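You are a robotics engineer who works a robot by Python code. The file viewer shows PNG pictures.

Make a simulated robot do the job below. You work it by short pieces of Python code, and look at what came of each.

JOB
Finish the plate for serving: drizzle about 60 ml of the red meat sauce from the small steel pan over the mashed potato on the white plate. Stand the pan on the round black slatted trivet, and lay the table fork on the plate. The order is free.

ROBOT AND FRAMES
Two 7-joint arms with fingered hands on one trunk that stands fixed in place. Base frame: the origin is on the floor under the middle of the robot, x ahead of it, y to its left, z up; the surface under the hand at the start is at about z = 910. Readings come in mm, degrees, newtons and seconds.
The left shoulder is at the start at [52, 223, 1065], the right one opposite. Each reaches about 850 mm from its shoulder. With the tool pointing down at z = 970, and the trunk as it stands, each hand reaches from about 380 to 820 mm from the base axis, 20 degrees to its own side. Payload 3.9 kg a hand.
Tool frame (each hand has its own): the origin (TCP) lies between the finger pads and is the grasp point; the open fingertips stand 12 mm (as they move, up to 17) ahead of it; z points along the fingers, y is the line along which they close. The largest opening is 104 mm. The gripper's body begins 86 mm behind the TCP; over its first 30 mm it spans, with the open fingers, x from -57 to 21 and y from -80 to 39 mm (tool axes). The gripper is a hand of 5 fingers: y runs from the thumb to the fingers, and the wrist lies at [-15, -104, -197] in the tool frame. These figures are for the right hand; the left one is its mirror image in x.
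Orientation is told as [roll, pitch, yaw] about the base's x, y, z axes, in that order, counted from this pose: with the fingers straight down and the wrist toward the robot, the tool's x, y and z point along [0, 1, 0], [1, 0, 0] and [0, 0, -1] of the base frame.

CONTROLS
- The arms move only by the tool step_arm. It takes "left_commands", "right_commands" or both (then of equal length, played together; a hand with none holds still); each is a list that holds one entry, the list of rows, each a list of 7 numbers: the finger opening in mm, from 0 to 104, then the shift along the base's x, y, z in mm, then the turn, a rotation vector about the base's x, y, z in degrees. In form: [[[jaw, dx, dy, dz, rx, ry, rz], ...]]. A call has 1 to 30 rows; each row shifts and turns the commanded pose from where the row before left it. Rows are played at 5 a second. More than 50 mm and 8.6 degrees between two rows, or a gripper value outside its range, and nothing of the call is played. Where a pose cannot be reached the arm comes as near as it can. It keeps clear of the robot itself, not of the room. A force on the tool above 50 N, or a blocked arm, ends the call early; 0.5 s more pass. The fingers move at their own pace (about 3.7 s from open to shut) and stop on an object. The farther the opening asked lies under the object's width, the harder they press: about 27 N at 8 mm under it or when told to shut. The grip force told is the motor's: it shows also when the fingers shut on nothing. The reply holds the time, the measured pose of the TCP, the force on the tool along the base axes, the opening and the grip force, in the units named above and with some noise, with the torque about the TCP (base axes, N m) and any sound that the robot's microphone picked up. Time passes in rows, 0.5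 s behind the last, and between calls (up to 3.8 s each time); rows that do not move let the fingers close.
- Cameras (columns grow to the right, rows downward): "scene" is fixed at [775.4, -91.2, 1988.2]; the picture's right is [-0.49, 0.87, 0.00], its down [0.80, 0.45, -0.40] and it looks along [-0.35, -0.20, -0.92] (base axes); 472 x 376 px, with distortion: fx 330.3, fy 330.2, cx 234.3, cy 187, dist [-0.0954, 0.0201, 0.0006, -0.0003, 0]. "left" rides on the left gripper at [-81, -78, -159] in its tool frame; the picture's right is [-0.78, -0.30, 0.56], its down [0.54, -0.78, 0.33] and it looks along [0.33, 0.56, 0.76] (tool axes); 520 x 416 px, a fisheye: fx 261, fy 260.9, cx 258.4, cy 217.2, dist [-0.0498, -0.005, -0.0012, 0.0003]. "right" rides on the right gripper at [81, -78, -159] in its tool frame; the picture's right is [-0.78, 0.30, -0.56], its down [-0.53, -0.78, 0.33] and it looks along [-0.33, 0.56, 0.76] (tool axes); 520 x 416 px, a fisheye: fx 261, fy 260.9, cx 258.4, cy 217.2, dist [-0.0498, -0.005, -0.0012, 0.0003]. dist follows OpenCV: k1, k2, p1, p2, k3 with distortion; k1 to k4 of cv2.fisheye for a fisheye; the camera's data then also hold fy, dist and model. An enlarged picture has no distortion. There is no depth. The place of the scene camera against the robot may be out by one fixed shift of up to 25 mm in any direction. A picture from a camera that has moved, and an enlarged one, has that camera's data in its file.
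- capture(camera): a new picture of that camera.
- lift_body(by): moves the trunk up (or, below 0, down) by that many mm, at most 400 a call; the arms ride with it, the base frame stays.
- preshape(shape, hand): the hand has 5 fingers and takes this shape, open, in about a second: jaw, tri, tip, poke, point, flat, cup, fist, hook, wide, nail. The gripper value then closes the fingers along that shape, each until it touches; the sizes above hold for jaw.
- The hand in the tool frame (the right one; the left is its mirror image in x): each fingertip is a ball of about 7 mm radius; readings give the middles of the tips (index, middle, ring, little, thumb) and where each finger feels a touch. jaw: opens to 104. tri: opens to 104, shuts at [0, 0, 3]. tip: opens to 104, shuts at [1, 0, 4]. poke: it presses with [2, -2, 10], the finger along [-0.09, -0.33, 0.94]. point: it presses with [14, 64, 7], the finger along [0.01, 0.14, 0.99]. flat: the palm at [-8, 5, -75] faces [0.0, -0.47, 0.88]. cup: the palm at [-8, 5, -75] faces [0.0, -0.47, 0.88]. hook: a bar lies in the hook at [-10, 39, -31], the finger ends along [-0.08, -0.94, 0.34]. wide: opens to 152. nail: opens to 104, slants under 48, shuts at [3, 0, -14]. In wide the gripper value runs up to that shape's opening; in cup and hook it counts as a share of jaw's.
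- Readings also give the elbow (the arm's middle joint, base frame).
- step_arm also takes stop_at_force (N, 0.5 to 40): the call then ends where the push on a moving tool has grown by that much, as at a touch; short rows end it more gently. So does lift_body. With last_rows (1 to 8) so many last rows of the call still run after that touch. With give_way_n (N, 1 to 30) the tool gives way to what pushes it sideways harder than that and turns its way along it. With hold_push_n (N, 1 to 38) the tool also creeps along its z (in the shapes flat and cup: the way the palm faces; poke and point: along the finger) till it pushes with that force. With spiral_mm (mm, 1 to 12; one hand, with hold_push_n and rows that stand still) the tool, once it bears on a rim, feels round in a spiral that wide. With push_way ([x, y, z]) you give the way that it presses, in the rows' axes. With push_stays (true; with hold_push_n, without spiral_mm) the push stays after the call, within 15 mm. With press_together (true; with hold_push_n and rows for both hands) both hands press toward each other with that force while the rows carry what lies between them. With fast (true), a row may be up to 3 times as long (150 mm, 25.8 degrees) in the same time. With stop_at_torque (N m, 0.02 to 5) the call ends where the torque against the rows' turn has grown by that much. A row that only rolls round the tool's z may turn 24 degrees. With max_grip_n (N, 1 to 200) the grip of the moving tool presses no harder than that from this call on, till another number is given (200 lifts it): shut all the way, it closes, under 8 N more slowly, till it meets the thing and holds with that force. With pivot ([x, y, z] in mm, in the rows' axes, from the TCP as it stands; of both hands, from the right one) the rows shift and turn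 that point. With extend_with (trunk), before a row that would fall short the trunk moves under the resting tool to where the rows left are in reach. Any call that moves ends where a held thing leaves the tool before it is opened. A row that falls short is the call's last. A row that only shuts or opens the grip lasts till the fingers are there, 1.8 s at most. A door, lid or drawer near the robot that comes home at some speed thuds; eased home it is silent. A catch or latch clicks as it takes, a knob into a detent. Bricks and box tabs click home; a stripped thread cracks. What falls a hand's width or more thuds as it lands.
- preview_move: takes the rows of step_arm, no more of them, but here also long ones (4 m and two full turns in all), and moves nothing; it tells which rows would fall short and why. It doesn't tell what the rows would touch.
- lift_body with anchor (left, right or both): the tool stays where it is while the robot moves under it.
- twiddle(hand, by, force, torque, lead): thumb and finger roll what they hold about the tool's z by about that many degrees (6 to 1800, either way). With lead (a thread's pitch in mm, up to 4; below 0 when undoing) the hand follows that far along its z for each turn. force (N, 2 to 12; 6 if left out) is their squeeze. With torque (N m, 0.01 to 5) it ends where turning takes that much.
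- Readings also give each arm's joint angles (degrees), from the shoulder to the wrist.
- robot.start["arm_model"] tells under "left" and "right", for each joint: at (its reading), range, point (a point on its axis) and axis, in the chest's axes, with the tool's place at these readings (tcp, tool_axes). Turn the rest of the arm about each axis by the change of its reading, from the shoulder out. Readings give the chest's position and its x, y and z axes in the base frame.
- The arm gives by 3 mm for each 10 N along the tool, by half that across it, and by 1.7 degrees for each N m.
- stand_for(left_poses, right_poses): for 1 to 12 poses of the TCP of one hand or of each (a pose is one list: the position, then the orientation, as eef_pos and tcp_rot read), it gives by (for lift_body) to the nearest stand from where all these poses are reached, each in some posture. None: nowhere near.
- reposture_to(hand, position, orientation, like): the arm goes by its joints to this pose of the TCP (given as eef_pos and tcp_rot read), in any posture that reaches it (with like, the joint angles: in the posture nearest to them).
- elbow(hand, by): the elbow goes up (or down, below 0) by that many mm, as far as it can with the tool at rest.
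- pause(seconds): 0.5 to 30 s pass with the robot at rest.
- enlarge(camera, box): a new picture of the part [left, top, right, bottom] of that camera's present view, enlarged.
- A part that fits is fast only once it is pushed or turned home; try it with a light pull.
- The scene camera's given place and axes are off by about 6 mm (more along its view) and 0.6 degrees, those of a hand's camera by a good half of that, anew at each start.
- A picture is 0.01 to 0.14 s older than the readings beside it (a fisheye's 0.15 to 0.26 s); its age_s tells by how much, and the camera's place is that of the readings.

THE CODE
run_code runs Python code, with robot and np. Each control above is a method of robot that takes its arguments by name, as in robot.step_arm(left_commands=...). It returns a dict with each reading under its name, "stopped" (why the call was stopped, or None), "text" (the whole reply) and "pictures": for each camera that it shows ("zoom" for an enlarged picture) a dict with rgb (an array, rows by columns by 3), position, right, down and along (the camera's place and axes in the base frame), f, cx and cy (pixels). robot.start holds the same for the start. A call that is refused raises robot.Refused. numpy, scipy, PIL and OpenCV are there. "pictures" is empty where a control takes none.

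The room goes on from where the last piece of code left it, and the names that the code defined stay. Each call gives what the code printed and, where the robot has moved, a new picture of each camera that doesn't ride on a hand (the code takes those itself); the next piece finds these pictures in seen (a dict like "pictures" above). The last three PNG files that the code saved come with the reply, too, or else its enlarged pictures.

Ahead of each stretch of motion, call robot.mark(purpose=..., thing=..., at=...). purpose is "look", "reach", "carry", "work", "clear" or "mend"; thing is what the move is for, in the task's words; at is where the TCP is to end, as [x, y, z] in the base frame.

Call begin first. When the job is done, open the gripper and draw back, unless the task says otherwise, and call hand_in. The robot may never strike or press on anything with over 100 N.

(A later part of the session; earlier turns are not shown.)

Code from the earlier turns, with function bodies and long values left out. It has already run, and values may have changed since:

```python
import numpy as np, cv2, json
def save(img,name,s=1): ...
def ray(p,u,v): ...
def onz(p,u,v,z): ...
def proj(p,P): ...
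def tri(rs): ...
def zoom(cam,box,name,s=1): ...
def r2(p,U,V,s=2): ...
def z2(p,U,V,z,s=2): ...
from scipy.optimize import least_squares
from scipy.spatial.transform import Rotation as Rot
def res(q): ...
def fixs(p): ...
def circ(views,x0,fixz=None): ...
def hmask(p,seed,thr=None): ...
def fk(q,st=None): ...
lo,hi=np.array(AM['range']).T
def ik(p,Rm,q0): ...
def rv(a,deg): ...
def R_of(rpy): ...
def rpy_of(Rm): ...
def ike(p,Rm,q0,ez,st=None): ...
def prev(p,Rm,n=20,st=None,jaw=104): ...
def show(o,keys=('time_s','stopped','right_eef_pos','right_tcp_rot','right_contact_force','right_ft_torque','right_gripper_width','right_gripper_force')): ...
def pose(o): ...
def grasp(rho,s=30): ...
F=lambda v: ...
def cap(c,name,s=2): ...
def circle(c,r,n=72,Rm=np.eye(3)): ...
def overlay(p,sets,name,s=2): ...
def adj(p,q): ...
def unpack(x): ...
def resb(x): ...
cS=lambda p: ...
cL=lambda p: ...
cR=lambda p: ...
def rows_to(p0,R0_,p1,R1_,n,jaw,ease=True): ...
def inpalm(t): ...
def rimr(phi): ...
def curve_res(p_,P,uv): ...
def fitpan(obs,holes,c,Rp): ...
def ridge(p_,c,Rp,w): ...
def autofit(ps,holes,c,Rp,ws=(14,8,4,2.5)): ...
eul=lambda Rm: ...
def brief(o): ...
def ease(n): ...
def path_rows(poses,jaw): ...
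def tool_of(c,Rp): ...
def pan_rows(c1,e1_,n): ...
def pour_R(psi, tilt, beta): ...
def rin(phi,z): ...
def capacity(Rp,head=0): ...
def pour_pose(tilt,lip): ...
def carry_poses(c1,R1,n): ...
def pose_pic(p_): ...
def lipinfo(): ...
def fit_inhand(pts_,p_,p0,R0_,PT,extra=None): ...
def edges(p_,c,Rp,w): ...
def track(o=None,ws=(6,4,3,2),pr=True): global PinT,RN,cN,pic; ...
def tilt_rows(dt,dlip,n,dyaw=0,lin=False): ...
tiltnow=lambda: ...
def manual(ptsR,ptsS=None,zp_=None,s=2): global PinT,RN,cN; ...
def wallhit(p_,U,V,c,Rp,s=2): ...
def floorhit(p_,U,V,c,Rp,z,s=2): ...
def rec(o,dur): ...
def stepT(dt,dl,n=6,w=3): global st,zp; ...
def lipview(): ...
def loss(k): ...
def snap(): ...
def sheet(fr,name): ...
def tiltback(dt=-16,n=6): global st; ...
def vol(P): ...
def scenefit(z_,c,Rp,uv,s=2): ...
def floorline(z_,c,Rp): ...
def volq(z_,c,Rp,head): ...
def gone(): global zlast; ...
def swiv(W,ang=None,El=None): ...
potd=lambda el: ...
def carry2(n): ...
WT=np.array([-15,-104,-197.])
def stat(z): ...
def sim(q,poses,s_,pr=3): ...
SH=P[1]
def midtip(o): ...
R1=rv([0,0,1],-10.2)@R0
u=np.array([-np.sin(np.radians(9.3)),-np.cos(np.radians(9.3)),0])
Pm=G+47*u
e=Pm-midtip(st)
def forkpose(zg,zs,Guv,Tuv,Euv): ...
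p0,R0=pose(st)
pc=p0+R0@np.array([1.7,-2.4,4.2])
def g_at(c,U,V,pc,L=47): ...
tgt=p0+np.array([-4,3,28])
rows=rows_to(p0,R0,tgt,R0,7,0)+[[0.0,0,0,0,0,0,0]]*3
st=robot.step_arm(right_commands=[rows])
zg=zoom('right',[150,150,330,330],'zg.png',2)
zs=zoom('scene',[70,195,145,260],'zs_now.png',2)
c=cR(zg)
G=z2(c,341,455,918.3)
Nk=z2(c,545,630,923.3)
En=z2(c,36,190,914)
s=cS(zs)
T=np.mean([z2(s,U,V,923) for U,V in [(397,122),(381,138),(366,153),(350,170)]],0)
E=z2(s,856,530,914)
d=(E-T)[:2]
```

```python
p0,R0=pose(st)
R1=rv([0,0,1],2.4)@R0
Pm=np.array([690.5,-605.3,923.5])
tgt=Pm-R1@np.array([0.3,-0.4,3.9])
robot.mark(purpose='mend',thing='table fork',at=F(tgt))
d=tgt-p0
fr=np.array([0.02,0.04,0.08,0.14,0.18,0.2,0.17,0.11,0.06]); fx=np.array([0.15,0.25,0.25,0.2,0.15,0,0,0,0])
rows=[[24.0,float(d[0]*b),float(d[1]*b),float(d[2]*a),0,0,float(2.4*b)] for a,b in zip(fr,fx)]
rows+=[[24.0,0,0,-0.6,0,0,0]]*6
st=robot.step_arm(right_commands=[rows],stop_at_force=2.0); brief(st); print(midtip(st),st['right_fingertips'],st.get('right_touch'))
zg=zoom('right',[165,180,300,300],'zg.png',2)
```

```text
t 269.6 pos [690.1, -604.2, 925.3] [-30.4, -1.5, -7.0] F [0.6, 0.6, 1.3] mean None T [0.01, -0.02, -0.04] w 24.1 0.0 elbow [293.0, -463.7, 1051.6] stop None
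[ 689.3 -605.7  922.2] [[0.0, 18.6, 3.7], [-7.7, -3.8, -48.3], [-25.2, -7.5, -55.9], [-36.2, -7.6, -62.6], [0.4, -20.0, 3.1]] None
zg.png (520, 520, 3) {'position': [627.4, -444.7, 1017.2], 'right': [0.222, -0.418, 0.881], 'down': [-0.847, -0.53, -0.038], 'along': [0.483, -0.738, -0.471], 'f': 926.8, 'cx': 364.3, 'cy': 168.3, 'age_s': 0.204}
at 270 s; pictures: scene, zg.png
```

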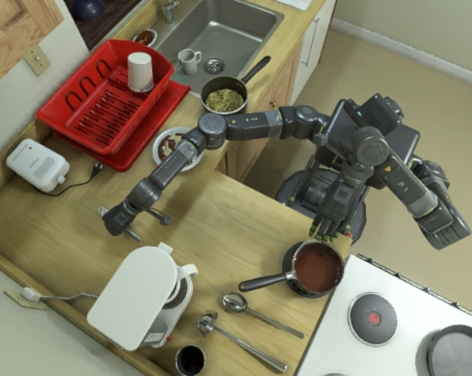

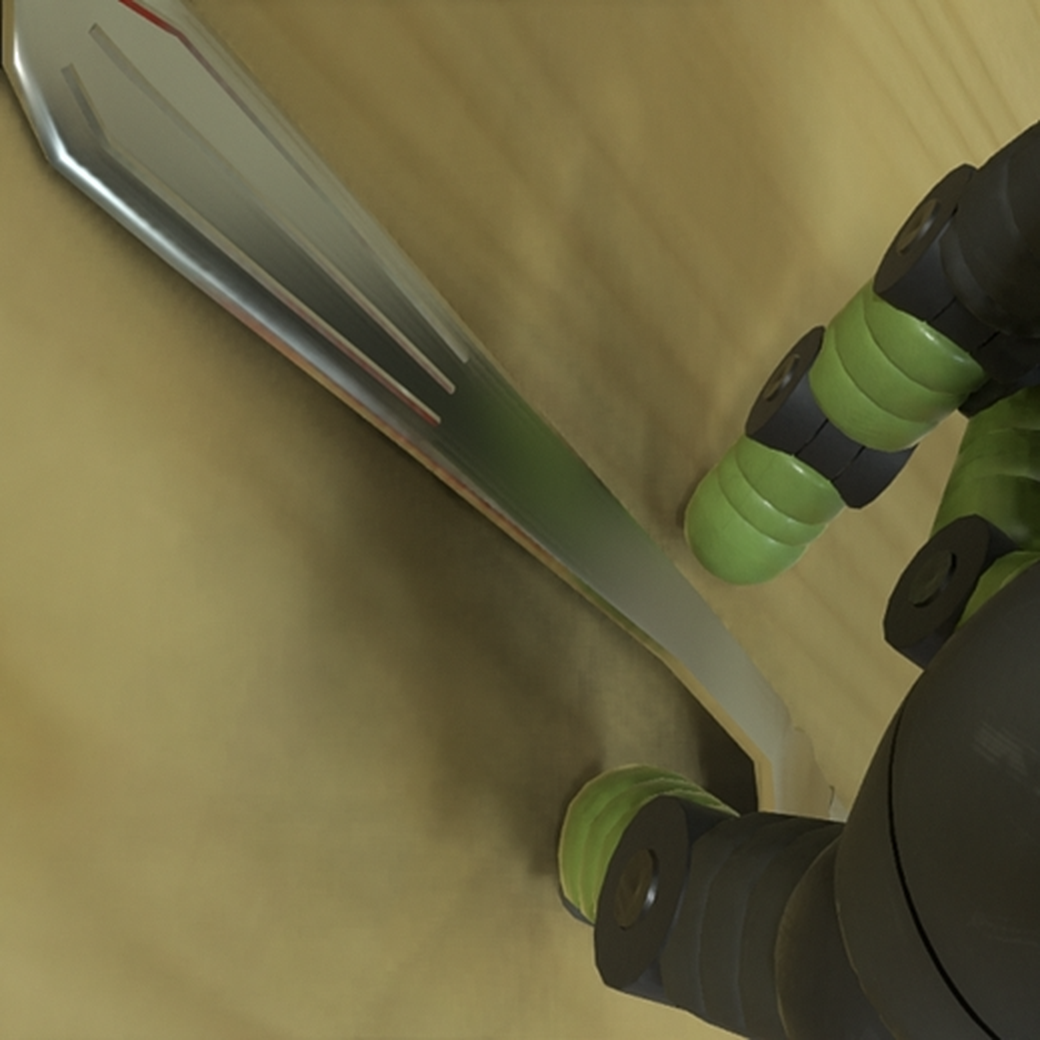

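```python
rows=[[0.0,0.5,0,0,0,0,0]]*2+[[0.0,0,0,0,0,0,0]]*5
st=robot.step_arm(right_commands=[rows],max_grip_n=5); brief(st); print(midtip(st),st['right_fingertips'],st.get('right_touch'))
p0,R0=pose(st)
for t in (0,4):
    print('tip',p0+R0@np.array(st['right_fingertips'][t]), 'touch', None if not st.get('right_touch') or st['right_touch'][t] is None else p0+R0@np.array(st['right_touch'][t]))
zg=zoom('right',[165,180,300,300],'zg.png',2)
zp=zoom('right',[215,225,295,305],'zp.png',2)
zs=zoom('scene',[70,195,145,260],'zs_now.png',2)
```

```text
t 272.2 pos [691.1, -603.0, 923.9] [-30.4, -1.5, -7.0] F [0.3, 1.0, -0.1] mean [0.06, 0.03, -0.05] T [0.0, -0.03, -0.02] w 0.0 2.8 elbow [294.0, -463.6, 1049.8] stop None
[ 689.4 -603.5  920.3] [[1.9, 5.4, 3.8], [-9.1, -2.7, -53.0], [-25.1, -6.1, -60.0], [-36.4, -8.0, -66.1], [0.5, -8.8, 3.1]] None
tip [ 696.5 -604.   919.8] touch None
tip [ 682.3 -603.1  920.7] touch None
zg.png (520, 520, 3) {'position': [629.7, -444.5, 1016.7], 'right': [0.222, -0.418, 0.881], 'down': [-0.848, -0.529, -0.038], 'along': [0.482, -0.738, -0.471], 'f': 926.8, 'cx': 364.3, 'cy': 168.3, 'age_s': 0.214}
zp.png (520, 520, 3) {'position': [629.7, -444.5, 1016.7], 'right': [0.222, -0.418, 0.881], 'down': [-0.848, -0.529, -0.038], 'along': [0.482, -0.738, -0.471], 'f': 1592.9, 'cx': 282.2, 'cy': -47.5, 'age_s': 0.214}
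zs_now.png (376, 472, 3) {'position': [775.4, -91.2, 1988.2], 'right': [-0.489, 0.872, 0.0], 'down': [0.799, 0.447, -0.402], 'along': [-0.351, -0.196, -0.916], 'f': 1855.6, 'cx': 962.8, 'cy': -45.2, 'age_s': 0.052}
at 272 s; pictures: scene, zg.png, zp.png, zs_now.png
```

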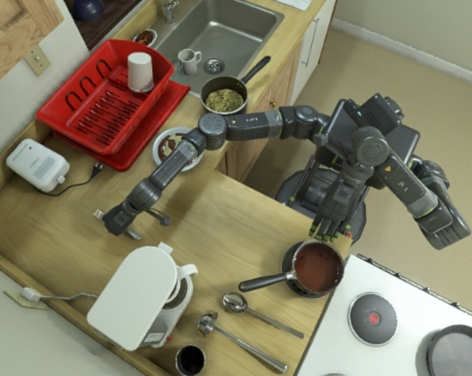

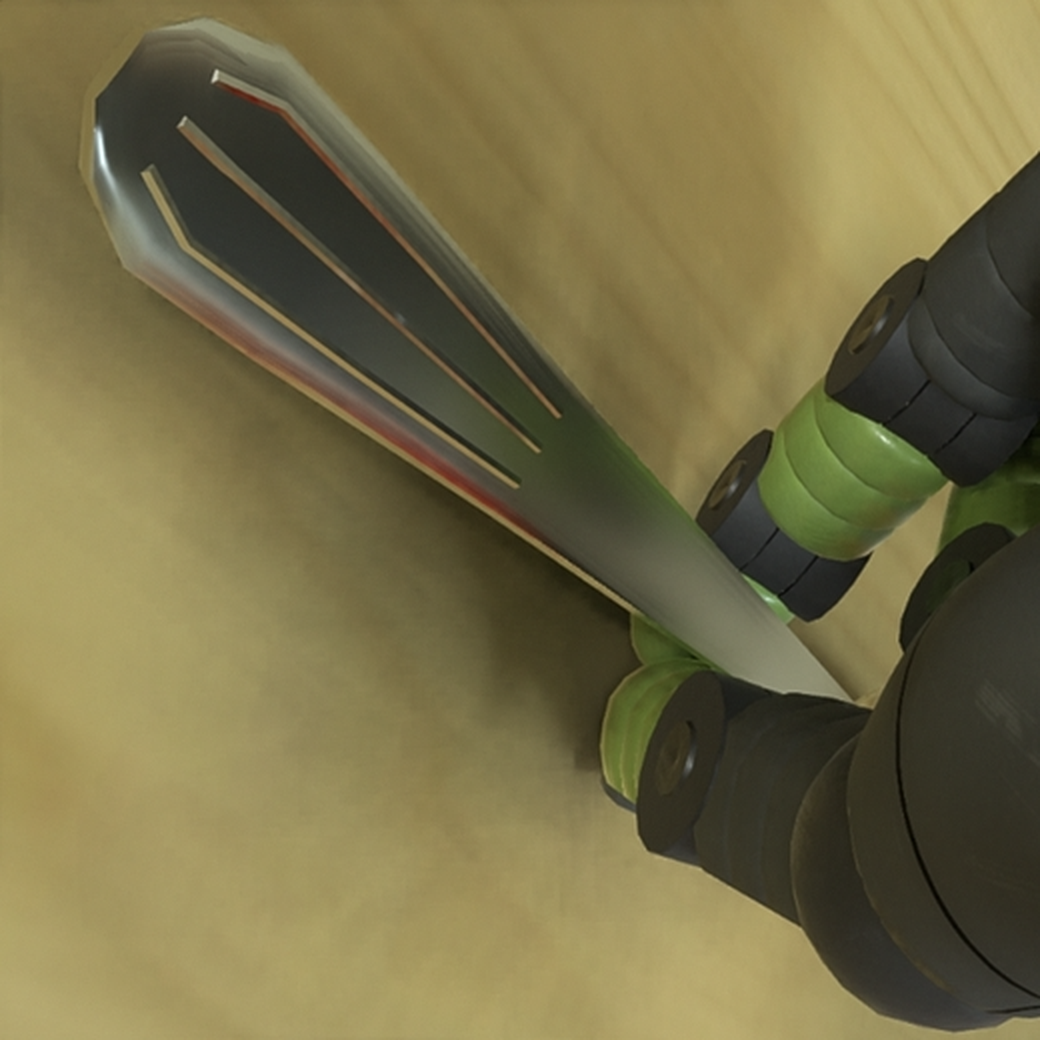

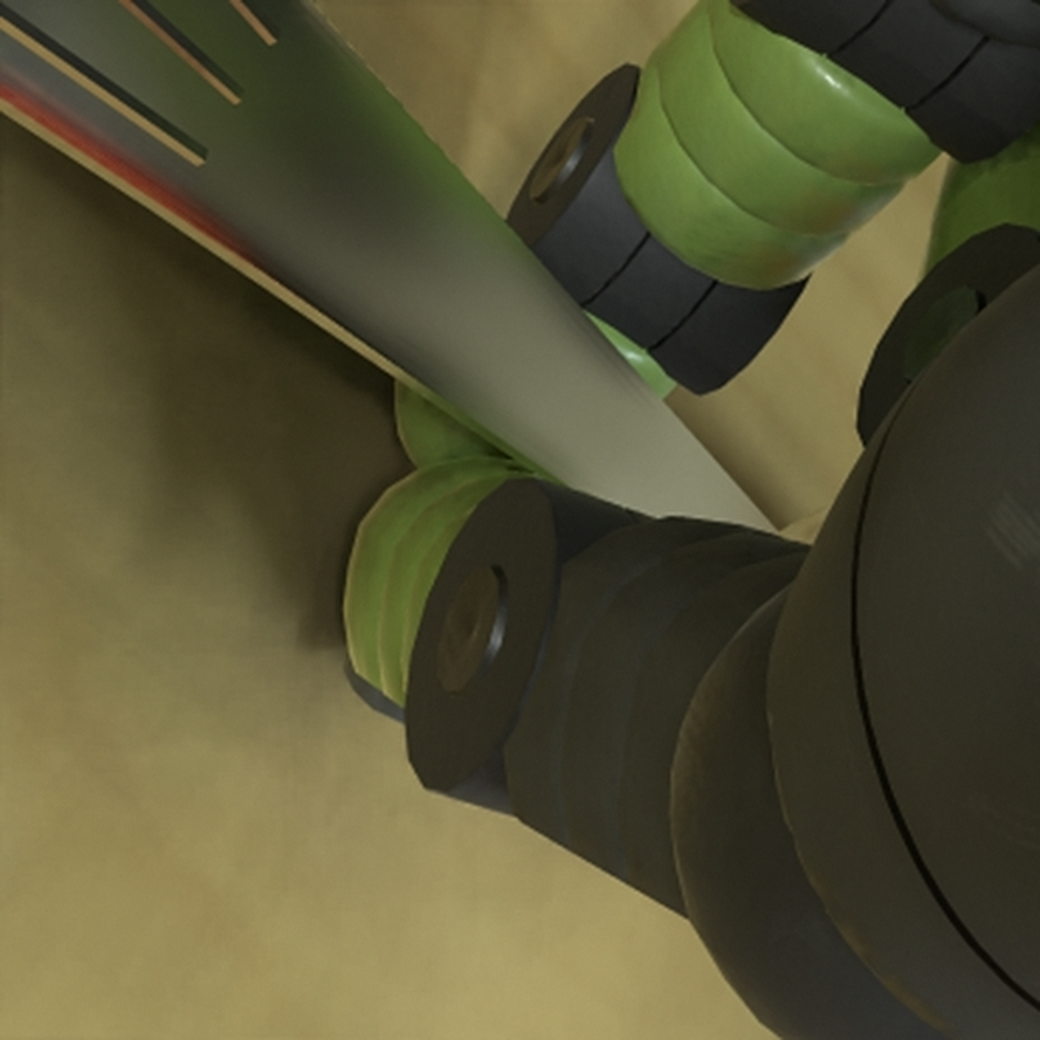

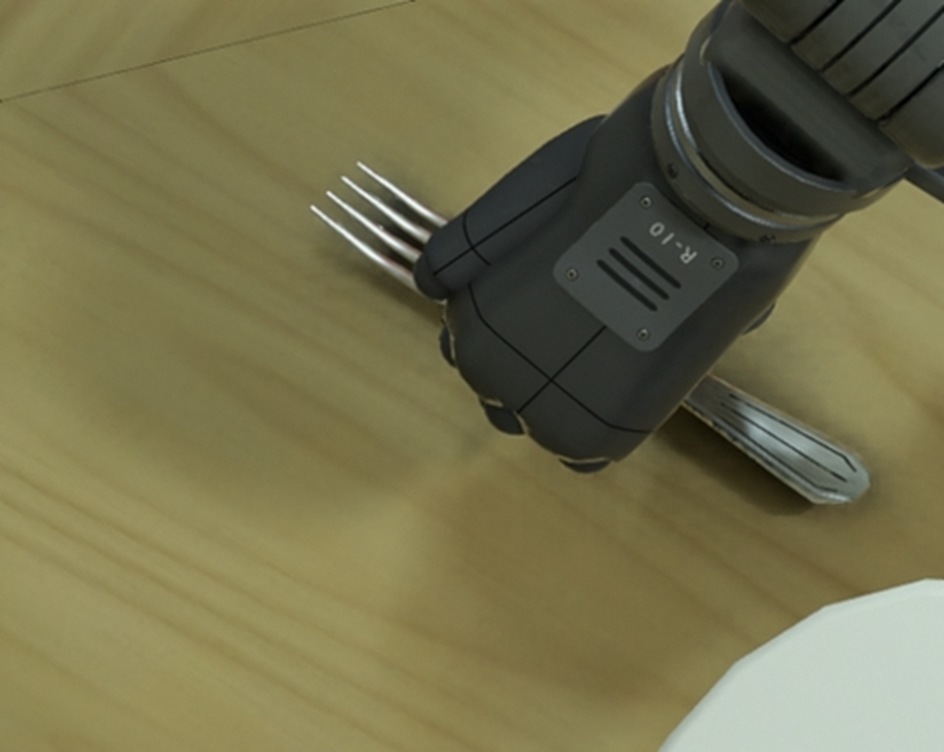

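```python
import os,glob,time
print(os.getcwd())
fs=sorted(glob.glob('*.png'),key=os.path.getmtime)
for f in fs[-45:]: print(f,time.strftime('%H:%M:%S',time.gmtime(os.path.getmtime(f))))
```

```text
/workdir/runs/start0
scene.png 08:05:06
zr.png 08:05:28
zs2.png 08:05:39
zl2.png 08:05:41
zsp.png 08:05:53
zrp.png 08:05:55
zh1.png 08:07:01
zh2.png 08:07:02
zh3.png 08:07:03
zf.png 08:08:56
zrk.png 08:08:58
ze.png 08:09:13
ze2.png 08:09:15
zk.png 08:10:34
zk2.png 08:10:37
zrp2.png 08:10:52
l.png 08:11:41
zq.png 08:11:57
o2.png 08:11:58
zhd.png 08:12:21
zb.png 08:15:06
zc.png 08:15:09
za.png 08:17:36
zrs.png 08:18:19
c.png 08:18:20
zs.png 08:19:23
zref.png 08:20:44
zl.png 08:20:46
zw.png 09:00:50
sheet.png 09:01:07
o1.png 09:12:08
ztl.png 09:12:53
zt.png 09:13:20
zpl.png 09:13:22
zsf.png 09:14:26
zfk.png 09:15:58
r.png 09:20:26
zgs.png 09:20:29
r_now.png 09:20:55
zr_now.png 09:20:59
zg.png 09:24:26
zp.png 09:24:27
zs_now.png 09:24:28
at 272 s; pictures: none, as the robot has not moved
```

View /workdir/runs/start0/zfk.png

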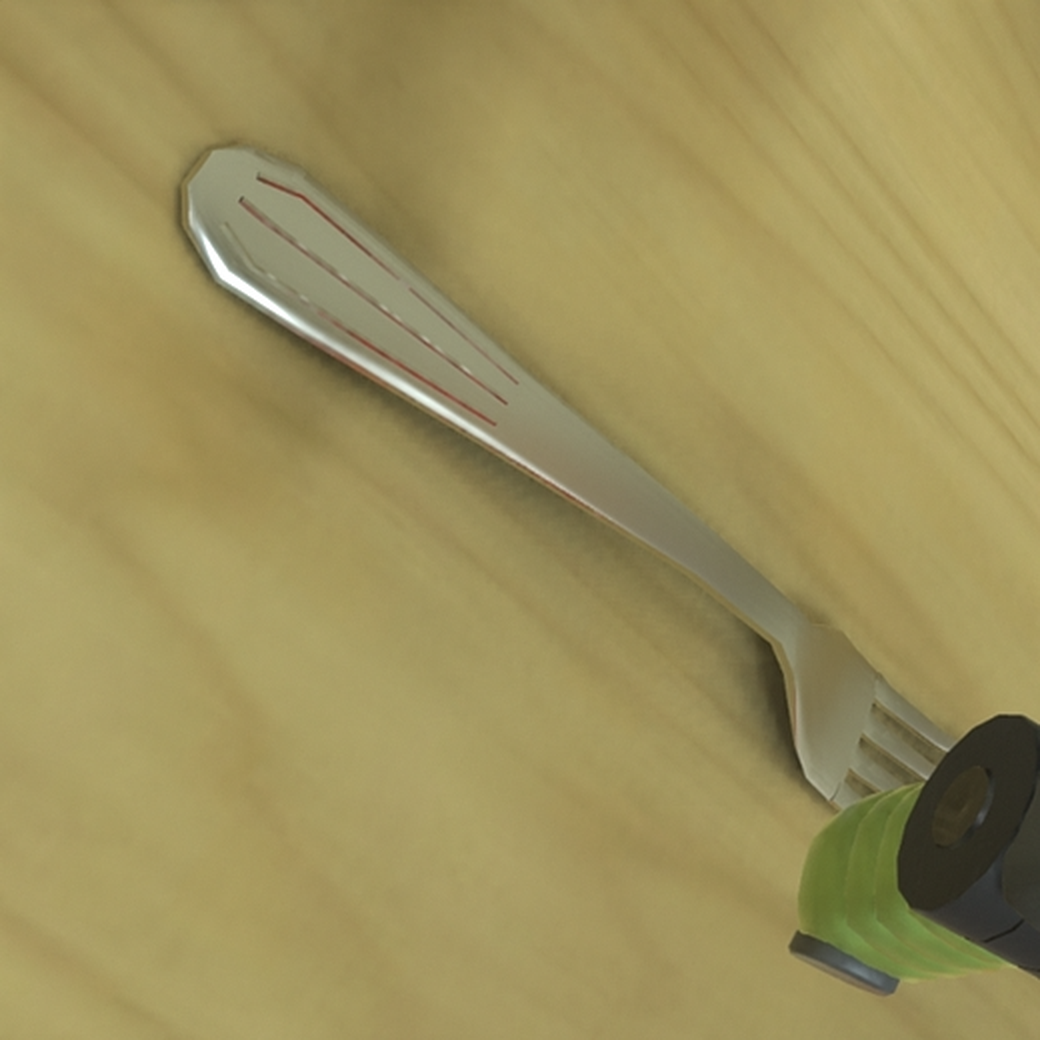

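View /workdir/runs/start0/zgs.png

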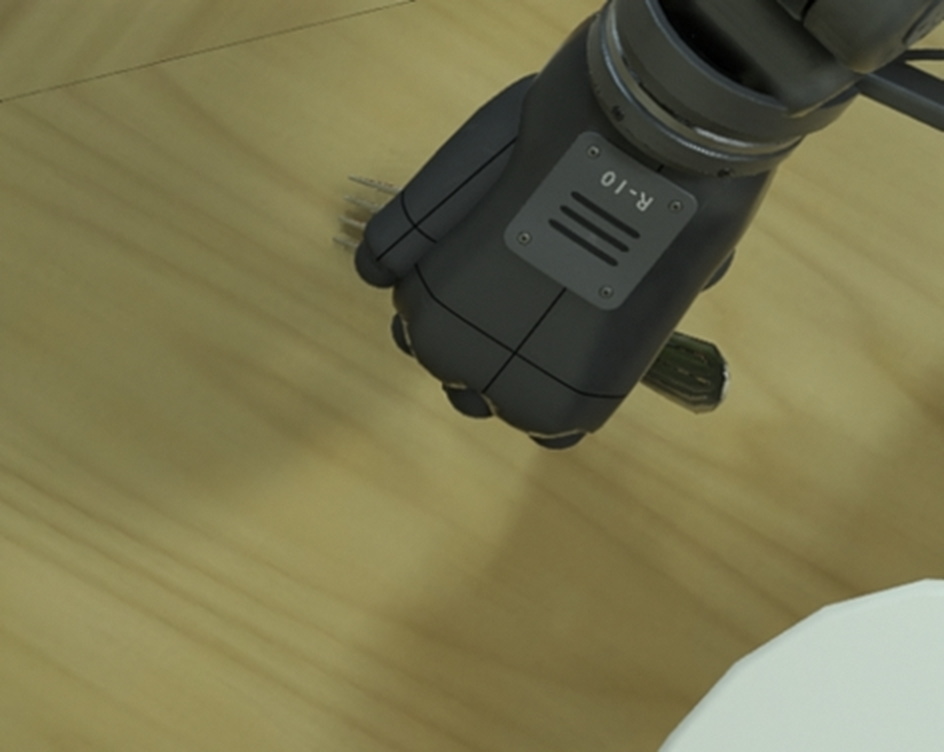

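```python
pl=cap('left','l_now.png',2)
print(proj(cL(pl),np.array([690,-603,922.])))
zq=zoom('scene',[80,90,260,260],'zq_now.png',2)
zn=zoom('right',[228,262,268,292],'zn.png',2)
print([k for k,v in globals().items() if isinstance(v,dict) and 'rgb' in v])
```

```text
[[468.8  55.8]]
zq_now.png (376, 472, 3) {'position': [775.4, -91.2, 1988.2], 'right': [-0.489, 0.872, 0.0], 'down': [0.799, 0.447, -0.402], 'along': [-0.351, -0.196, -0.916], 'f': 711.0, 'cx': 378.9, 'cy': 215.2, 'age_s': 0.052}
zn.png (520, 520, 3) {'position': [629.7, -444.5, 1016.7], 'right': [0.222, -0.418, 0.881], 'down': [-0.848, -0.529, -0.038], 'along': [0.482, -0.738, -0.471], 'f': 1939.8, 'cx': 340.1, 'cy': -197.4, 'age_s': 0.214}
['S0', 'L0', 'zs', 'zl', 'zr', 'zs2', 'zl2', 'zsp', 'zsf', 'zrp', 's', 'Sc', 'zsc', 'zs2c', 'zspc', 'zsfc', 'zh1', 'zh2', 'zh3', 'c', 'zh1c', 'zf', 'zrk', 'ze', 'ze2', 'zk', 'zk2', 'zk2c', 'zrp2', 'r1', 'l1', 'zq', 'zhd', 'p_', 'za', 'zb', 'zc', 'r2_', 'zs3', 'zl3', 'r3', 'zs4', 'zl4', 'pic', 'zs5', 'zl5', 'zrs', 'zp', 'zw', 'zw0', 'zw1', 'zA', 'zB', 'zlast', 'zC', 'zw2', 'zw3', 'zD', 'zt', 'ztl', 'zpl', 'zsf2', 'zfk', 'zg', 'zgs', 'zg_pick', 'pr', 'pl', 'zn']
at 272 s; pictures: l_now.png, zq_now.png, zn.png
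```

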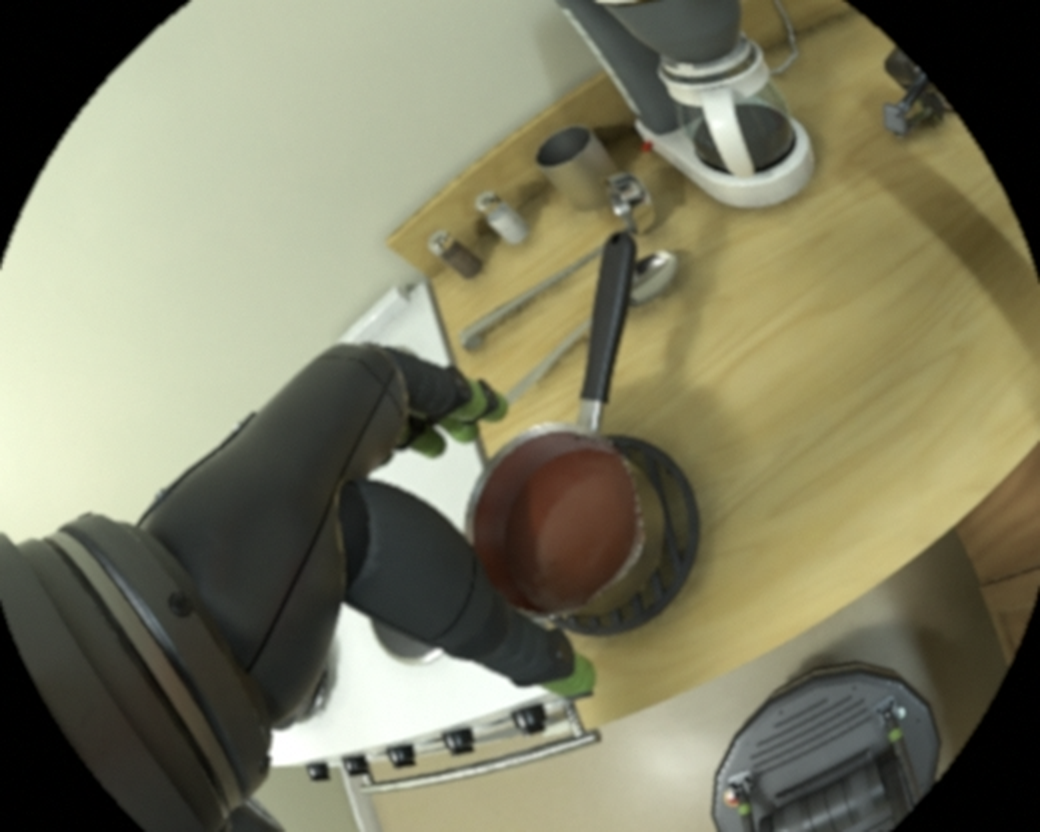

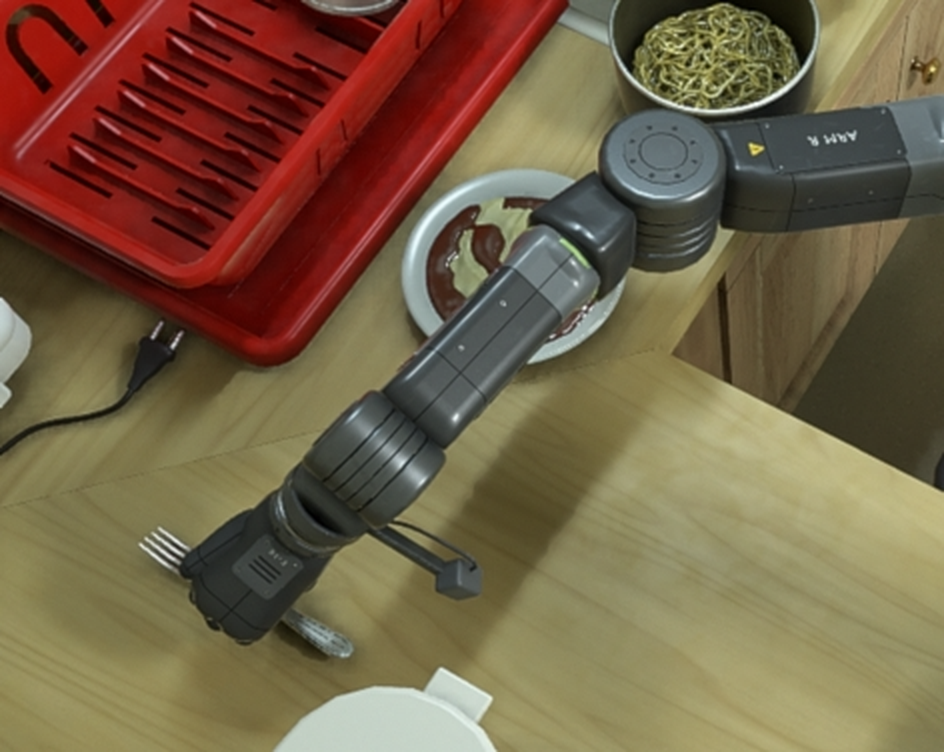

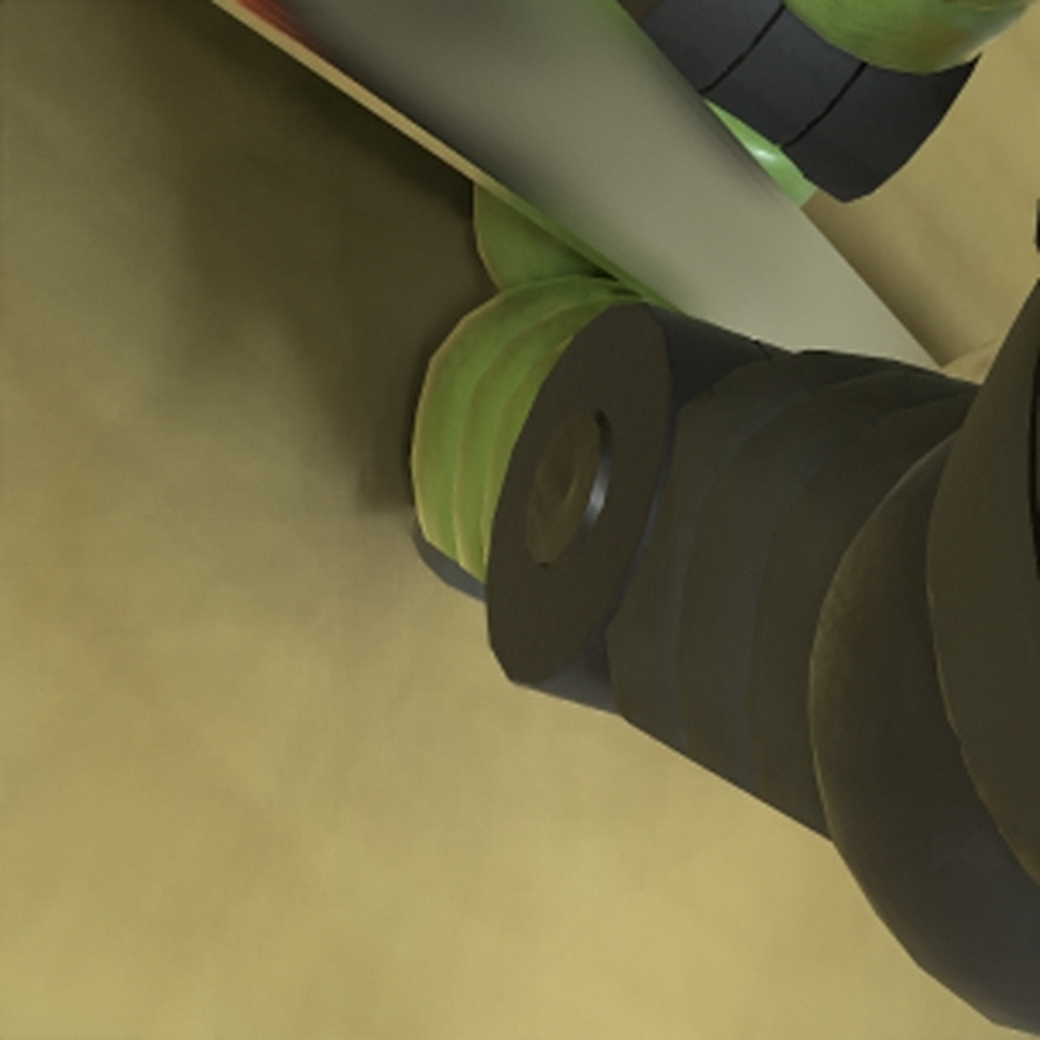

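```python
print(lo,hi)
s=cS(zs); c=cR(zg)
E=tri([r2(s,866,492),r2(c,130,60)]); print('end',E)
T=np.mean([z2(s,U,V,945) for U,V in [(358,162),(342,177),(326,192),(310,206)]],0); print(T)
d=(E[0]-T)[:2]; print('yaw',np.degrees(np.arctan2(-d[0],d[1])),np.linalg.norm(d))
q=np.array(st['right_joint angles']); p0,R0=pose(st)
for end,dy in [((600,-570),-28),((580,-560),-28),((560,-540),-28),((570,-580),-28)]:
    print(end,dy)
    p1=np.array([*end,928.])
    poses=[(p0+(p1-p0)*k,rv([0,0,1],dy*k)@R0) for k in np.linspace(0,1,13)]
    sim(q,poses,st,4)
```

```text
[ -66.  -23. -147.    2. -164. -115. -172.] [170. 147. 147. 144. 164. 115. 172.]
end (array([ 691.9, -507.1,  927.3]), [0.15144051220434912, 0.15144051220446872])
[ 694.7 -690.3  945. ]
yaw 0.8729433505978184 183.2261473918625
(600, -570) -28
    [ 691.1 -603.   923.9] [116.2  50.3 -95.3  46.4  62.8 -60.8  -1.4] 0.0 el [ 296.9 -462.5 1051.4] pot 125
    [ 660.7 -592.   925.3] [118.2  53.8 -97.6  57.3  56.1 -69.8  14. ] 0.0 el [ 280.9 -475.6 1054.8] pot 109
    [ 630.4 -581.   926.6] [119.8  55.7 -98.9  65.   52.2 -79.4  25.7] 0.0 el [ 271.1 -482.7 1057.3] pot 101
    [ 600. -570.  928.] [120.9  56.9 -99.7  70.7  50.2 -89.1  35.4] 0.0 el [ 264.9 -486.8 1059.3] pot 96
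(580, -560) -28
    [ 691.1 -603.   923.9] [116.2  50.3 -95.3  46.4  62.8 -60.8  -1.4] 0.0 el [ 296.9 -462.5 1051.4] pot 125
    [ 654.1 -588.7  925.3] [118.6  55.2 -97.6  60.4  55.5 -70.9  15.3] 0.0 el [ 274.3 -480.9 1054.3] pot 102
    [ 617.  -574.3  926.6] [120.4  58.2 -98.8  70.3  51.6 -81.6  27.6] 0.0 el [ 259.7 -491.1 1056.1] pot 89
    [ 580. -560.  928.] [121.7  60.2 -99.4  77.9  49.9 -92.3  37.9] 0.0 el [ 249.5 -497.5 1057.2] pot 81
(560, -540) -28
    [ 691.1 -603.   923.9] [116.2  50.3 -95.3  46.4  62.8 -60.8  -1.4] 0.0 el [ 296.9 -462.5 1051.4] pot 125
    [ 647.4 -582.   925.3] [119.   56.5 -97.7  63.9  54.9 -72.3  17. ] 0.0 el [ 268.2 -485.5 1054. ] pot 96
    [ 603.7 -561.   926.6] [121.   60.2 -98.7  76.1  51.1 -84.4  30.2] 0.0 el [ 250.  -497.6 1055.1] pot 80
    [ 560. -540.  928.] [122.4  62.6 -99.   85.7  49.9 -96.5  41.3] 0.0 el [ 237.8 -504.8 1055.7] pot 71
(570, -580) -28
    [ 691.1 -603.   923.9] [116.2  50.3 -95.3  46.4  62.8 -60.8  -1.4] 0.0 el [ 296.9 -462.5 1051.4] pot 125
    [ 650.7 -595.3  925.3] [118.7  56.  -97.6  60.4  55.6 -70.5  14.6] 0.0 el [ 271.  -483.5 1053.7] pot 98
    [ 610.4 -587.7  926.6] [120.6  59.8 -98.7  70.3  51.5 -80.8  26.3] 0.0 el [ 252.3 -496.3 1054.5] pot 82
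    [ 570. -580.  928.] [122.1  62.8 -99.3  78.1  49.5 -91.   35.9] 0.0 el [ 237.2 -505.4 1054.3] pot 70
at 272 s; pictures: none, as the robot has not moved
```

```python
import copy
old=dict(zg); old.update(position=np.array([636.9,-438.2,1040.5]),right=np.array([0.206,-0.431,0.878]),down=np.array([-0.868,-0.496,-0.04]),along=np.array([0.453,-0.754,-0.476]),f=656.6,cx=318.7,cy=187.4)
co=cR(old); s=cS(zs); c=cR(zg)
print('end flat',tri([r2(s,856,530),r2(co,36,190)]))
for dz in (0,2):
    feats=[((94,209),914.6),((78,234),914.6),((60,262),914.6),((138,233),915.2),((87,310),915.2),((351,433),918.3),((341,455),918.3),((331,477),918.3)]
    M=np.array([z2(co,*uv,z+dz) for uv,z in feats]); Me=z2(s,856,530,913+dz)
    MT=np.array([z2(s,U,V,927.5) for U,V in [(397,122),(381,138),(366,153),(350,170)]])
    now=np.array([(216,75),(183,122),(147,171),(285,110),(187,247),(560,415),(540,450),(519,486)]); nowT=np.array([(358,162),(342,177),(326,192),(310,206),(866,492)])
    c0=np.array([690,-605,923.])
    def tf(x,P): return (P-c0)@Rot.from_rotvec(x[3:]).as_matrix().T+c0+x[:3]
    def f(x): return np.concatenate([(proj(c,tf(x,M))*2+.5-now).ravel()/3,(proj(s,tf(x,np.vstack([MT,Me])))*2+.5-nowT).ravel()])
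    r=least_squares(f,np.zeros(6)); print(dz,r.x[:3],np.degrees(r.x[3:]),np.abs(r.fun).max())
    u=np.array([-np.sin(np.radians(7.1)),-np.cos(np.radians(7.1)),0]); w=np.array([-u[1],u[0],0])
    print(' tines',tf(r.x,MT)[[0,3]],'end',tf(r.x,Me[None]),'G',tf(r.x,M[6:7]))
    B=Me+150*u; B[2]=911+dz
    print(' belly corners',tf(r.x,np.array([B-12*w,B+12*w])))
o=robot.pause(seconds=3); print(o['right_mean force'])
```

```text
end flat (array([ 701.8, -506. ,  919.3]), [0.0027298573224871707, 0.002729857322420599])
0 [ 2.1 -2.3  3.1] [  1.8 -18.5   8.3] 4.264825492044338
 tines [[ 684.  -701.1  922.9]
 [ 702.1 -701.   928.9]] end [[ 691.8 -509.7  921. ]] G [[ 695.3 -563.4  924.7]]
 belly corners [[ 685.4 -659.5  908.3]
 [ 708.2 -659.2  915.9]]
2 [ 2.6 -2.2  3.2] [  1.6 -18.8   8.1] 3.7085697713810455
 tines [[ 684.  -700.9  923.2]
 [ 702.1 -700.9  929.3]] end [[ 692.  -508.9  922.8]] G [[ 694.  -561.5  926.3]]
 belly corners [[ 685.1 -658.7  910.5]
 [ 707.9 -658.4  918.1]]
[-0.04, 0.16, -0.03]
at 275 s; pictures: scene
```

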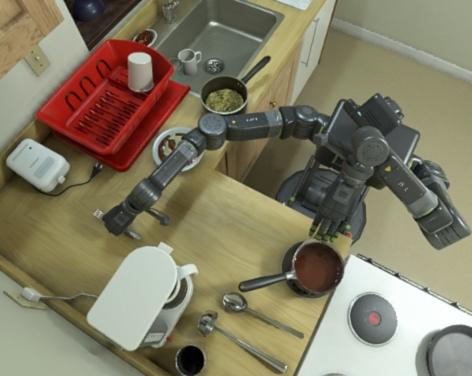

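```python
def counterd(P):
    # distance from point to the counter solid (top z=911; free where x<354 and y>-444)
    h=max(0,min(354-P[0],P[1]+444)); v=max(0,P[2]-911); return np.hypot(h,v)
def potsolid(P):
    h=max(0,np.hypot(*(P[:2]-[104.7,-528.7]))-88); v=max(0,P[2]-1002); return np.hypot(h,v)
def clear(q,s_):
    P=fk(q,s_)[2]; pts=[P[1]+(P[3]-P[1])*k for k in np.linspace(0.3,1,8)]+[P[3]+(P[5]-P[3])*k for k in np.linspace(0,1,10)]
    return int(min(counterd(p) for p in pts)),int(min(potsolid(p) for p in pts))
def iks(p,R,q0,ang,s_):
    global SH
    SH=fk(q0,s_)[2][1]; El=swiv(p+R@WT,ang)
    def f(q):
        a,b,P=fk(q,s_); return np.concatenate([a-p,Rot.from_matrix(b@R.T).as_rotvec()*300,(P[3]-El)*0.1])
    best=None
    for qq in (q0,np.array([60,20,-20,60,20,-90,40.]),np.array([30,20,0,70,0,-100,0.])):
        r=least_squares(f,np.clip(qq,lo+3.1,hi-3.1),bounds=(lo+3,hi-3))
        if best is None or r.cost<best.cost: best=r
    P=fk(best.x,s_)[2]
    return best.x,np.linalg.norm(best.fun[:6]),swiv(P[5],El=P[3]),P[3]
q=np.array(st['right_joint angles'])
for cz in (1070,1120,1165):
    s_=stat(cz)
    for yaw in (0,-30):
        for nm,p in (('grasp',np.array([590,-560,927.])),('place',np.array([408,-560,948.]) if yaw==0 else np.array([412,-590,948.]))):
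            print(cz,yaw,nm)
            for ang in (-110,-90,-60,-20,0,20,40):
                x,e,sw,el=iks(p,R_of([0,0,yaw]),q,ang,s_)
                if e<2 and abs(sw-ang)<6: print('     ',ang,x.round(0),el.round(0),clear(x,s_))
```

```text
1070 0 grasp
      -110 [  74.   26.   33.   62.    4. -100.  -40.] [ 323. -378.  961.] (58, 151)
      -90 [ 69.  35.  18.  62.  23. -98. -30.] [ 292. -417.  952.] (48, 117)
      -60 [ 67.  50.  -6.  62.  49. -88. -17.] [ 245. -472.  971.] (60, 57)
      -20 [ 87.  67. -59.  62.  81. -69.  -8.] [ 198. -517. 1047.] (135, 45)
      0 [ 113.   68. -100.   62.   98.  -58.   -8.] [ 189. -520. 1096.] (176, 86)
      20 [ 134.   64. -137.   62.  117.  -48.  -12.] [ 190. -510. 1145.] (208, 121)
1070 0 place
      -60 [  26.   58.   35.   99.   62. -105.  -10.] [ 117. -508.  916.] (4, 0)
      -20 [ 139.  101. -108.   99.   87.  -75.   -1.] [  24. -548. 1032.] (121, 30)
      0 [ 69. 104. -53.  99. 100. -59.  -2.] [   4. -544. 1108.] (182, 97)
      20 [ 37. 115. -37.  99. 116. -44.  -9.] [   7. -525. 1184.] (224, 147)
      40 [ 20. 127. -36.  99. 141. -32. -24.] [  32. -492. 1251.] (234, 175)
1070 -30 grasp
      -110 [ 71.  19.  32.  72. -15. -96. -15.] [ 332. -342.  939.] (35, 173)
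      -90 [ 66.  30.  18.  72.   3. -97.  -3.] [ 301. -391.  929.] (50, 136)
      -60 [ 64.  46.  -6.  72.  28. -92.  15.] [ 251. -459.  951.] (40, 69)
      -20 [ 84.  66. -56.  72.  58. -76.  32.] [ 201. -515. 1039.] (127, 38)
      0 [112.  68. -99.  72.  72. -65.  38.] [ 190. -520. 1096.] (176, 87)
      20 [ 136.   63. -138.   72.   87.  -53.   40.] [ 191. -508. 1154.] (213, 126)
1070 -30 place
      -60 [  29.   57.   32.  102.   42. -107.   13.] [ 128. -503.  911.] (0, 0)
      -20 [ 147.  100. -116.  102.   67.  -81.   31.] [  34. -549. 1030.] (119, 28)
      0 [ 65. 103. -49. 102.  78. -66.  36.] [  13. -546. 1108.] (182, 96)
      20 [ 34. 114. -33. 102.  88. -50.  39.] [  15. -525. 1187.] (225, 147)
      40 [ 18. 127. -32. 102. 102. -33.  36.] [  38. -490. 1255.] (234, 178)
1120 0 grasp
      -110 [ 67.  25.  35.  58.   4. -92. -42.] [ 302. -372.  994.] (98, 148)
      -90 [ 62.  33.  20.  58.  22. -90. -32.] [ 273. -408.  986.] (83, 111)
      -60 [ 60.  47.  -5.  58.  47. -82. -20.] [ 232. -461. 1004.] (93, 54)
      -20 [ 76.  63. -54.  58.  79. -64. -10.] [ 194. -507. 1075.] (163, 72)
      0 [ 96.  66. -91.  58.  96. -54. -10.] [ 189. -514. 1121.] (209, 118)
      20 [ 117.   63. -127.   58.  116.  -44.  -13.] [ 193. -507. 1167.] (213, 152)
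1120 0 place
      -60 [  19.   53.   34.   98.   57. -100.  -13.] [  99. -491.  938.] (27, 0)
      -20 [ 155.  104. -132.   98.   81.  -71.   -2.] [  16. -544. 1056.] (144, 53)
      0 [ 81. 100. -74.  98.  94. -55.  -1.] [   2. -549. 1132.] (216, 128)
      20 [ 31. 109. -39.  98. 109. -40.  -6.] [  10. -537. 1209.] (234, 165)
      40 [ 10. 121. -34.  98. 134. -26. -21.] [  38. -510. 1277.] (234, 179)
1120 -30 grasp
      -110 [ 64.  18.  34.  68. -14. -88. -14.] [ 308. -335.  971.] (75, 170)
      -90 [ 58.  28.  19.  68.   2. -89.  -3.] [ 278. -381.  961.] (80, 130)
      -60 [ 56.  44.  -5.  68.  26. -85.  14.] [ 234. -447.  983.] (71, 63)
      -20 [ 73.  62. -53.  68.  55. -70.  32.] [ 195. -506. 1066.] (155, 64)
      0 [ 96.  66. -91.  68.  69. -60.  38.] [ 189. -513. 1121.] (209, 118)
      20 [ 119.   62. -128.   68.   83.  -49.   42.] [ 194. -505. 1176.] (213, 158)
1120 -30 place
      -110 [  50.   22.   48.  101.   -6. -112.  -29.] [ 258. -359.  917.] (70, 110)
      -90 [  38.   33.   40.  101.   13. -111.  -11.] [ 197. -412.  903.] (24, 57)
      -60 [  21.   51.   31.  101.   37. -101.   11.] [ 108. -485.  933.] (22, 0)
      -20 [ 162.  103. -140.  101.   61.  -77.   32.] [  25. -545. 1054.] (142, 51)
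      0 [ 79.  98. -71. 101.  71. -62.  39.] [  11. -550. 1132.] (216, 127)
      20 [ 26. 108. -33. 101.  80. -46.  44.] [  19. -537. 1211.] (234, 166)
      40 [  8. 121. -30. 101.  90. -31.  46.] [  46. -508. 1280.] (234, 183)
1165 0 grasp
      -110 [ 61.  24.  37.  53.   5. -86. -43.] [ 286. -369. 1028.] (135, 150)
      -90 [ 57.  32.  21.  53.  22. -83. -34.] [ 260. -402. 1020.] (117, 112)
      -60 [ 55.  44.  -5.  53.  46. -76. -22.] [ 223. -452. 1037.] (125, 63)
      -20 [ 68.  60. -52.  53.  78. -59. -13.] [ 194. -497. 1101.] (190, 99)
      0 [ 84.  63. -84.  53.  96. -50. -12.] [ 191. -505. 1143.] (213, 141)
      20 [ 102.   61. -118.   53.  116.  -41.  -16.] [ 198. -501. 1185.] (213, 179)
      40 [ 113.   56. -144.   53.  138.  -35.  -24.] [ 211. -488. 1219.] (213, 204)
1165 0 place
      -90 [  31.   31.   43.   97.   30. -110.  -34.] [ 170. -405.  933.] (44, 39)
      -60 [ 14.  48.  34.  97.  53. -95. -16.] [  84. -475.  962.] (51, 0)
      -20 [-18.  73.  34.  97.  77. -67.  -3.] [  10. -539. 1078.] (167, 76)
      0 [ 106.   98. -105.   97.   89.  -51.   -1.] [   2. -550. 1154.] (234, 147)
      20 [ 26. 103. -40.  97. 103. -36.  -4.] [  14. -544. 1230.] (234, 170)
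      40 [  1. 115. -30.  97. 128. -22. -17.] [  46. -523. 1296.] (234, 182)
1165 -30 grasp
      -110 [ 58.  17.  35.  64. -14. -81. -13.] [ 290. -331. 1003.] (112, 171)
      -90 [ 53.  26.  20.  64.   2. -82.  -2.] [ 262. -374.  994.] (108, 128)
      -60 [ 50.  41.  -4.  64.  24. -79.  14.] [ 222. -438. 1014.] (102, 61)
      -20 [ 65.  59. -50.  64.  52. -65.  32.] [ 192. -496. 1092.] (181, 90)
      0 [ 84.  63. -85.  64.  66. -56.  38.] [ 190. -506. 1143.] (213, 141)
      20 [ 105.   61. -121.   64.   80.  -45.   43.] [ 198. -500. 1194.] (213, 185)
      40 [ 117.   55. -144.   64.   92.  -37.   44.] [ 211. -485. 1231.] (213, 212)
1165 -30 place
      -110 [  43.   19.   50.  100.   -5. -105.  -29.] [ 234. -342.  941.] (93, 105)
      -90 [  31.   29.   41.  100.   11. -104.  -12.] [ 175. -393.  927.] (52, 54)
      -60 [ 15.  47.  30. 100.  34. -95.  10.] [  91. -469.  957.] (46, 0)
      -20 [-13.  73.  28. 100.  56. -72.  32.] [  19. -539. 1076.] (165, 74)
      0 [ 110.   96. -109.  100.   65.  -59.   41.] [  11. -551. 1154.] (234, 147)
      20 [ 18. 103. -32. 100.  73. -44.  48.] [  24. -544. 1232.] (234, 172)
      40 [ -3. 116. -26. 100.  80. -28.  54.] [  55. -520. 1300.] (234, 185)
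at 275 s; pictures: none, as the robot has not moved
```

```python
st=o
q=np.array(st['right_joint angles']); p0,R0=pose(st)
p1=np.array([600,-555,p0[2]+3.5])
ks=np.linspace(0,1,19); ks=ks*ks*(3-2*ks)
poses=[]
for i,k in enumerate(ks):
    p=p0+(p1-p0)*k; p[2]=p0[2]+3.5*min(1,i/3)
    poses.append((p,rv([0,0,1],-22*k)@R0))
sim(q,poses,st,6)
robot.mark(purpose='mend',thing='table fork',at=F(p1))
st=robot.step_arm(right_commands=[path_rows(poses,0)]); brief(st); print(midtip(st),st['right_joint angles'],st.get('right_touch'))
zg=zoom('right',[150,150,330,330],'zg.png',2)
zs=zoom('scene',[100,170,185,240],'zs_now.png',2)
```

```text
[ 691.1 -603.   923.8] [116.2  50.3 -95.3  46.4  62.8 -60.8  -1.3] 0.0 el [ 296.9 -462.5 1051.4] pot 125
    [ 667.5 -590.6  927.3] [118.1  53.8 -97.   56.6  57.7 -67.5  10. ] 0.0 el [ 281.  -475.6 1054.6] pot 109
    [ 623.6 -567.4  927.3] [120.3  57.8 -98.7  70.4  52.1 -80.4  26.3] 0.0 el [ 261.6 -489.7 1056.6] pot 91
    [ 600.  -555.   927.3] [121.2  59.1 -99.2  76.2  50.7 -87.4  33.5] 0.0 el [ 254.8 -494.1 1057.3] pot 86
t 279.8 pos [602.2, -555.6, 926.6] [-29.9, -1.4, -29.1] F [0.3, 0.4, -0.3] mean None T [0.03, -0.02, 0.01] w 0.0 2.8 elbow [252.8, -493.8, 1056.2] stop None
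[ 600.5 -555.4  923. ] [121.2, 59.2, -98.9, 76.4, 50.9, -87.5, 33.6] None
zg.png (520, 520, 3) {'position': [602.8, -385.4, 1020.8], 'right': [0.049, -0.479, 0.876], 'down': [-0.984, -0.174, -0.041], 'along': [0.172, -0.86, -0.48], 'f': 656.6, 'cx': 318.7, 'cy': 187.4, 'age_s': 0.21}
zs_now.png (376, 472, 3) {'position': [775.4, -91.2, 1988.2], 'right': [-0.489, 0.872, 0.0], 'down': [0.799, 0.447, -0.402], 'along': [-0.351, -0.196, -0.916], 'f': 1746.3, 'cx': 727.9, 'cy': 91.3, 'age_s': 0.049}
at 280 s; pictures: scene, zg.png, zs_now.png
```

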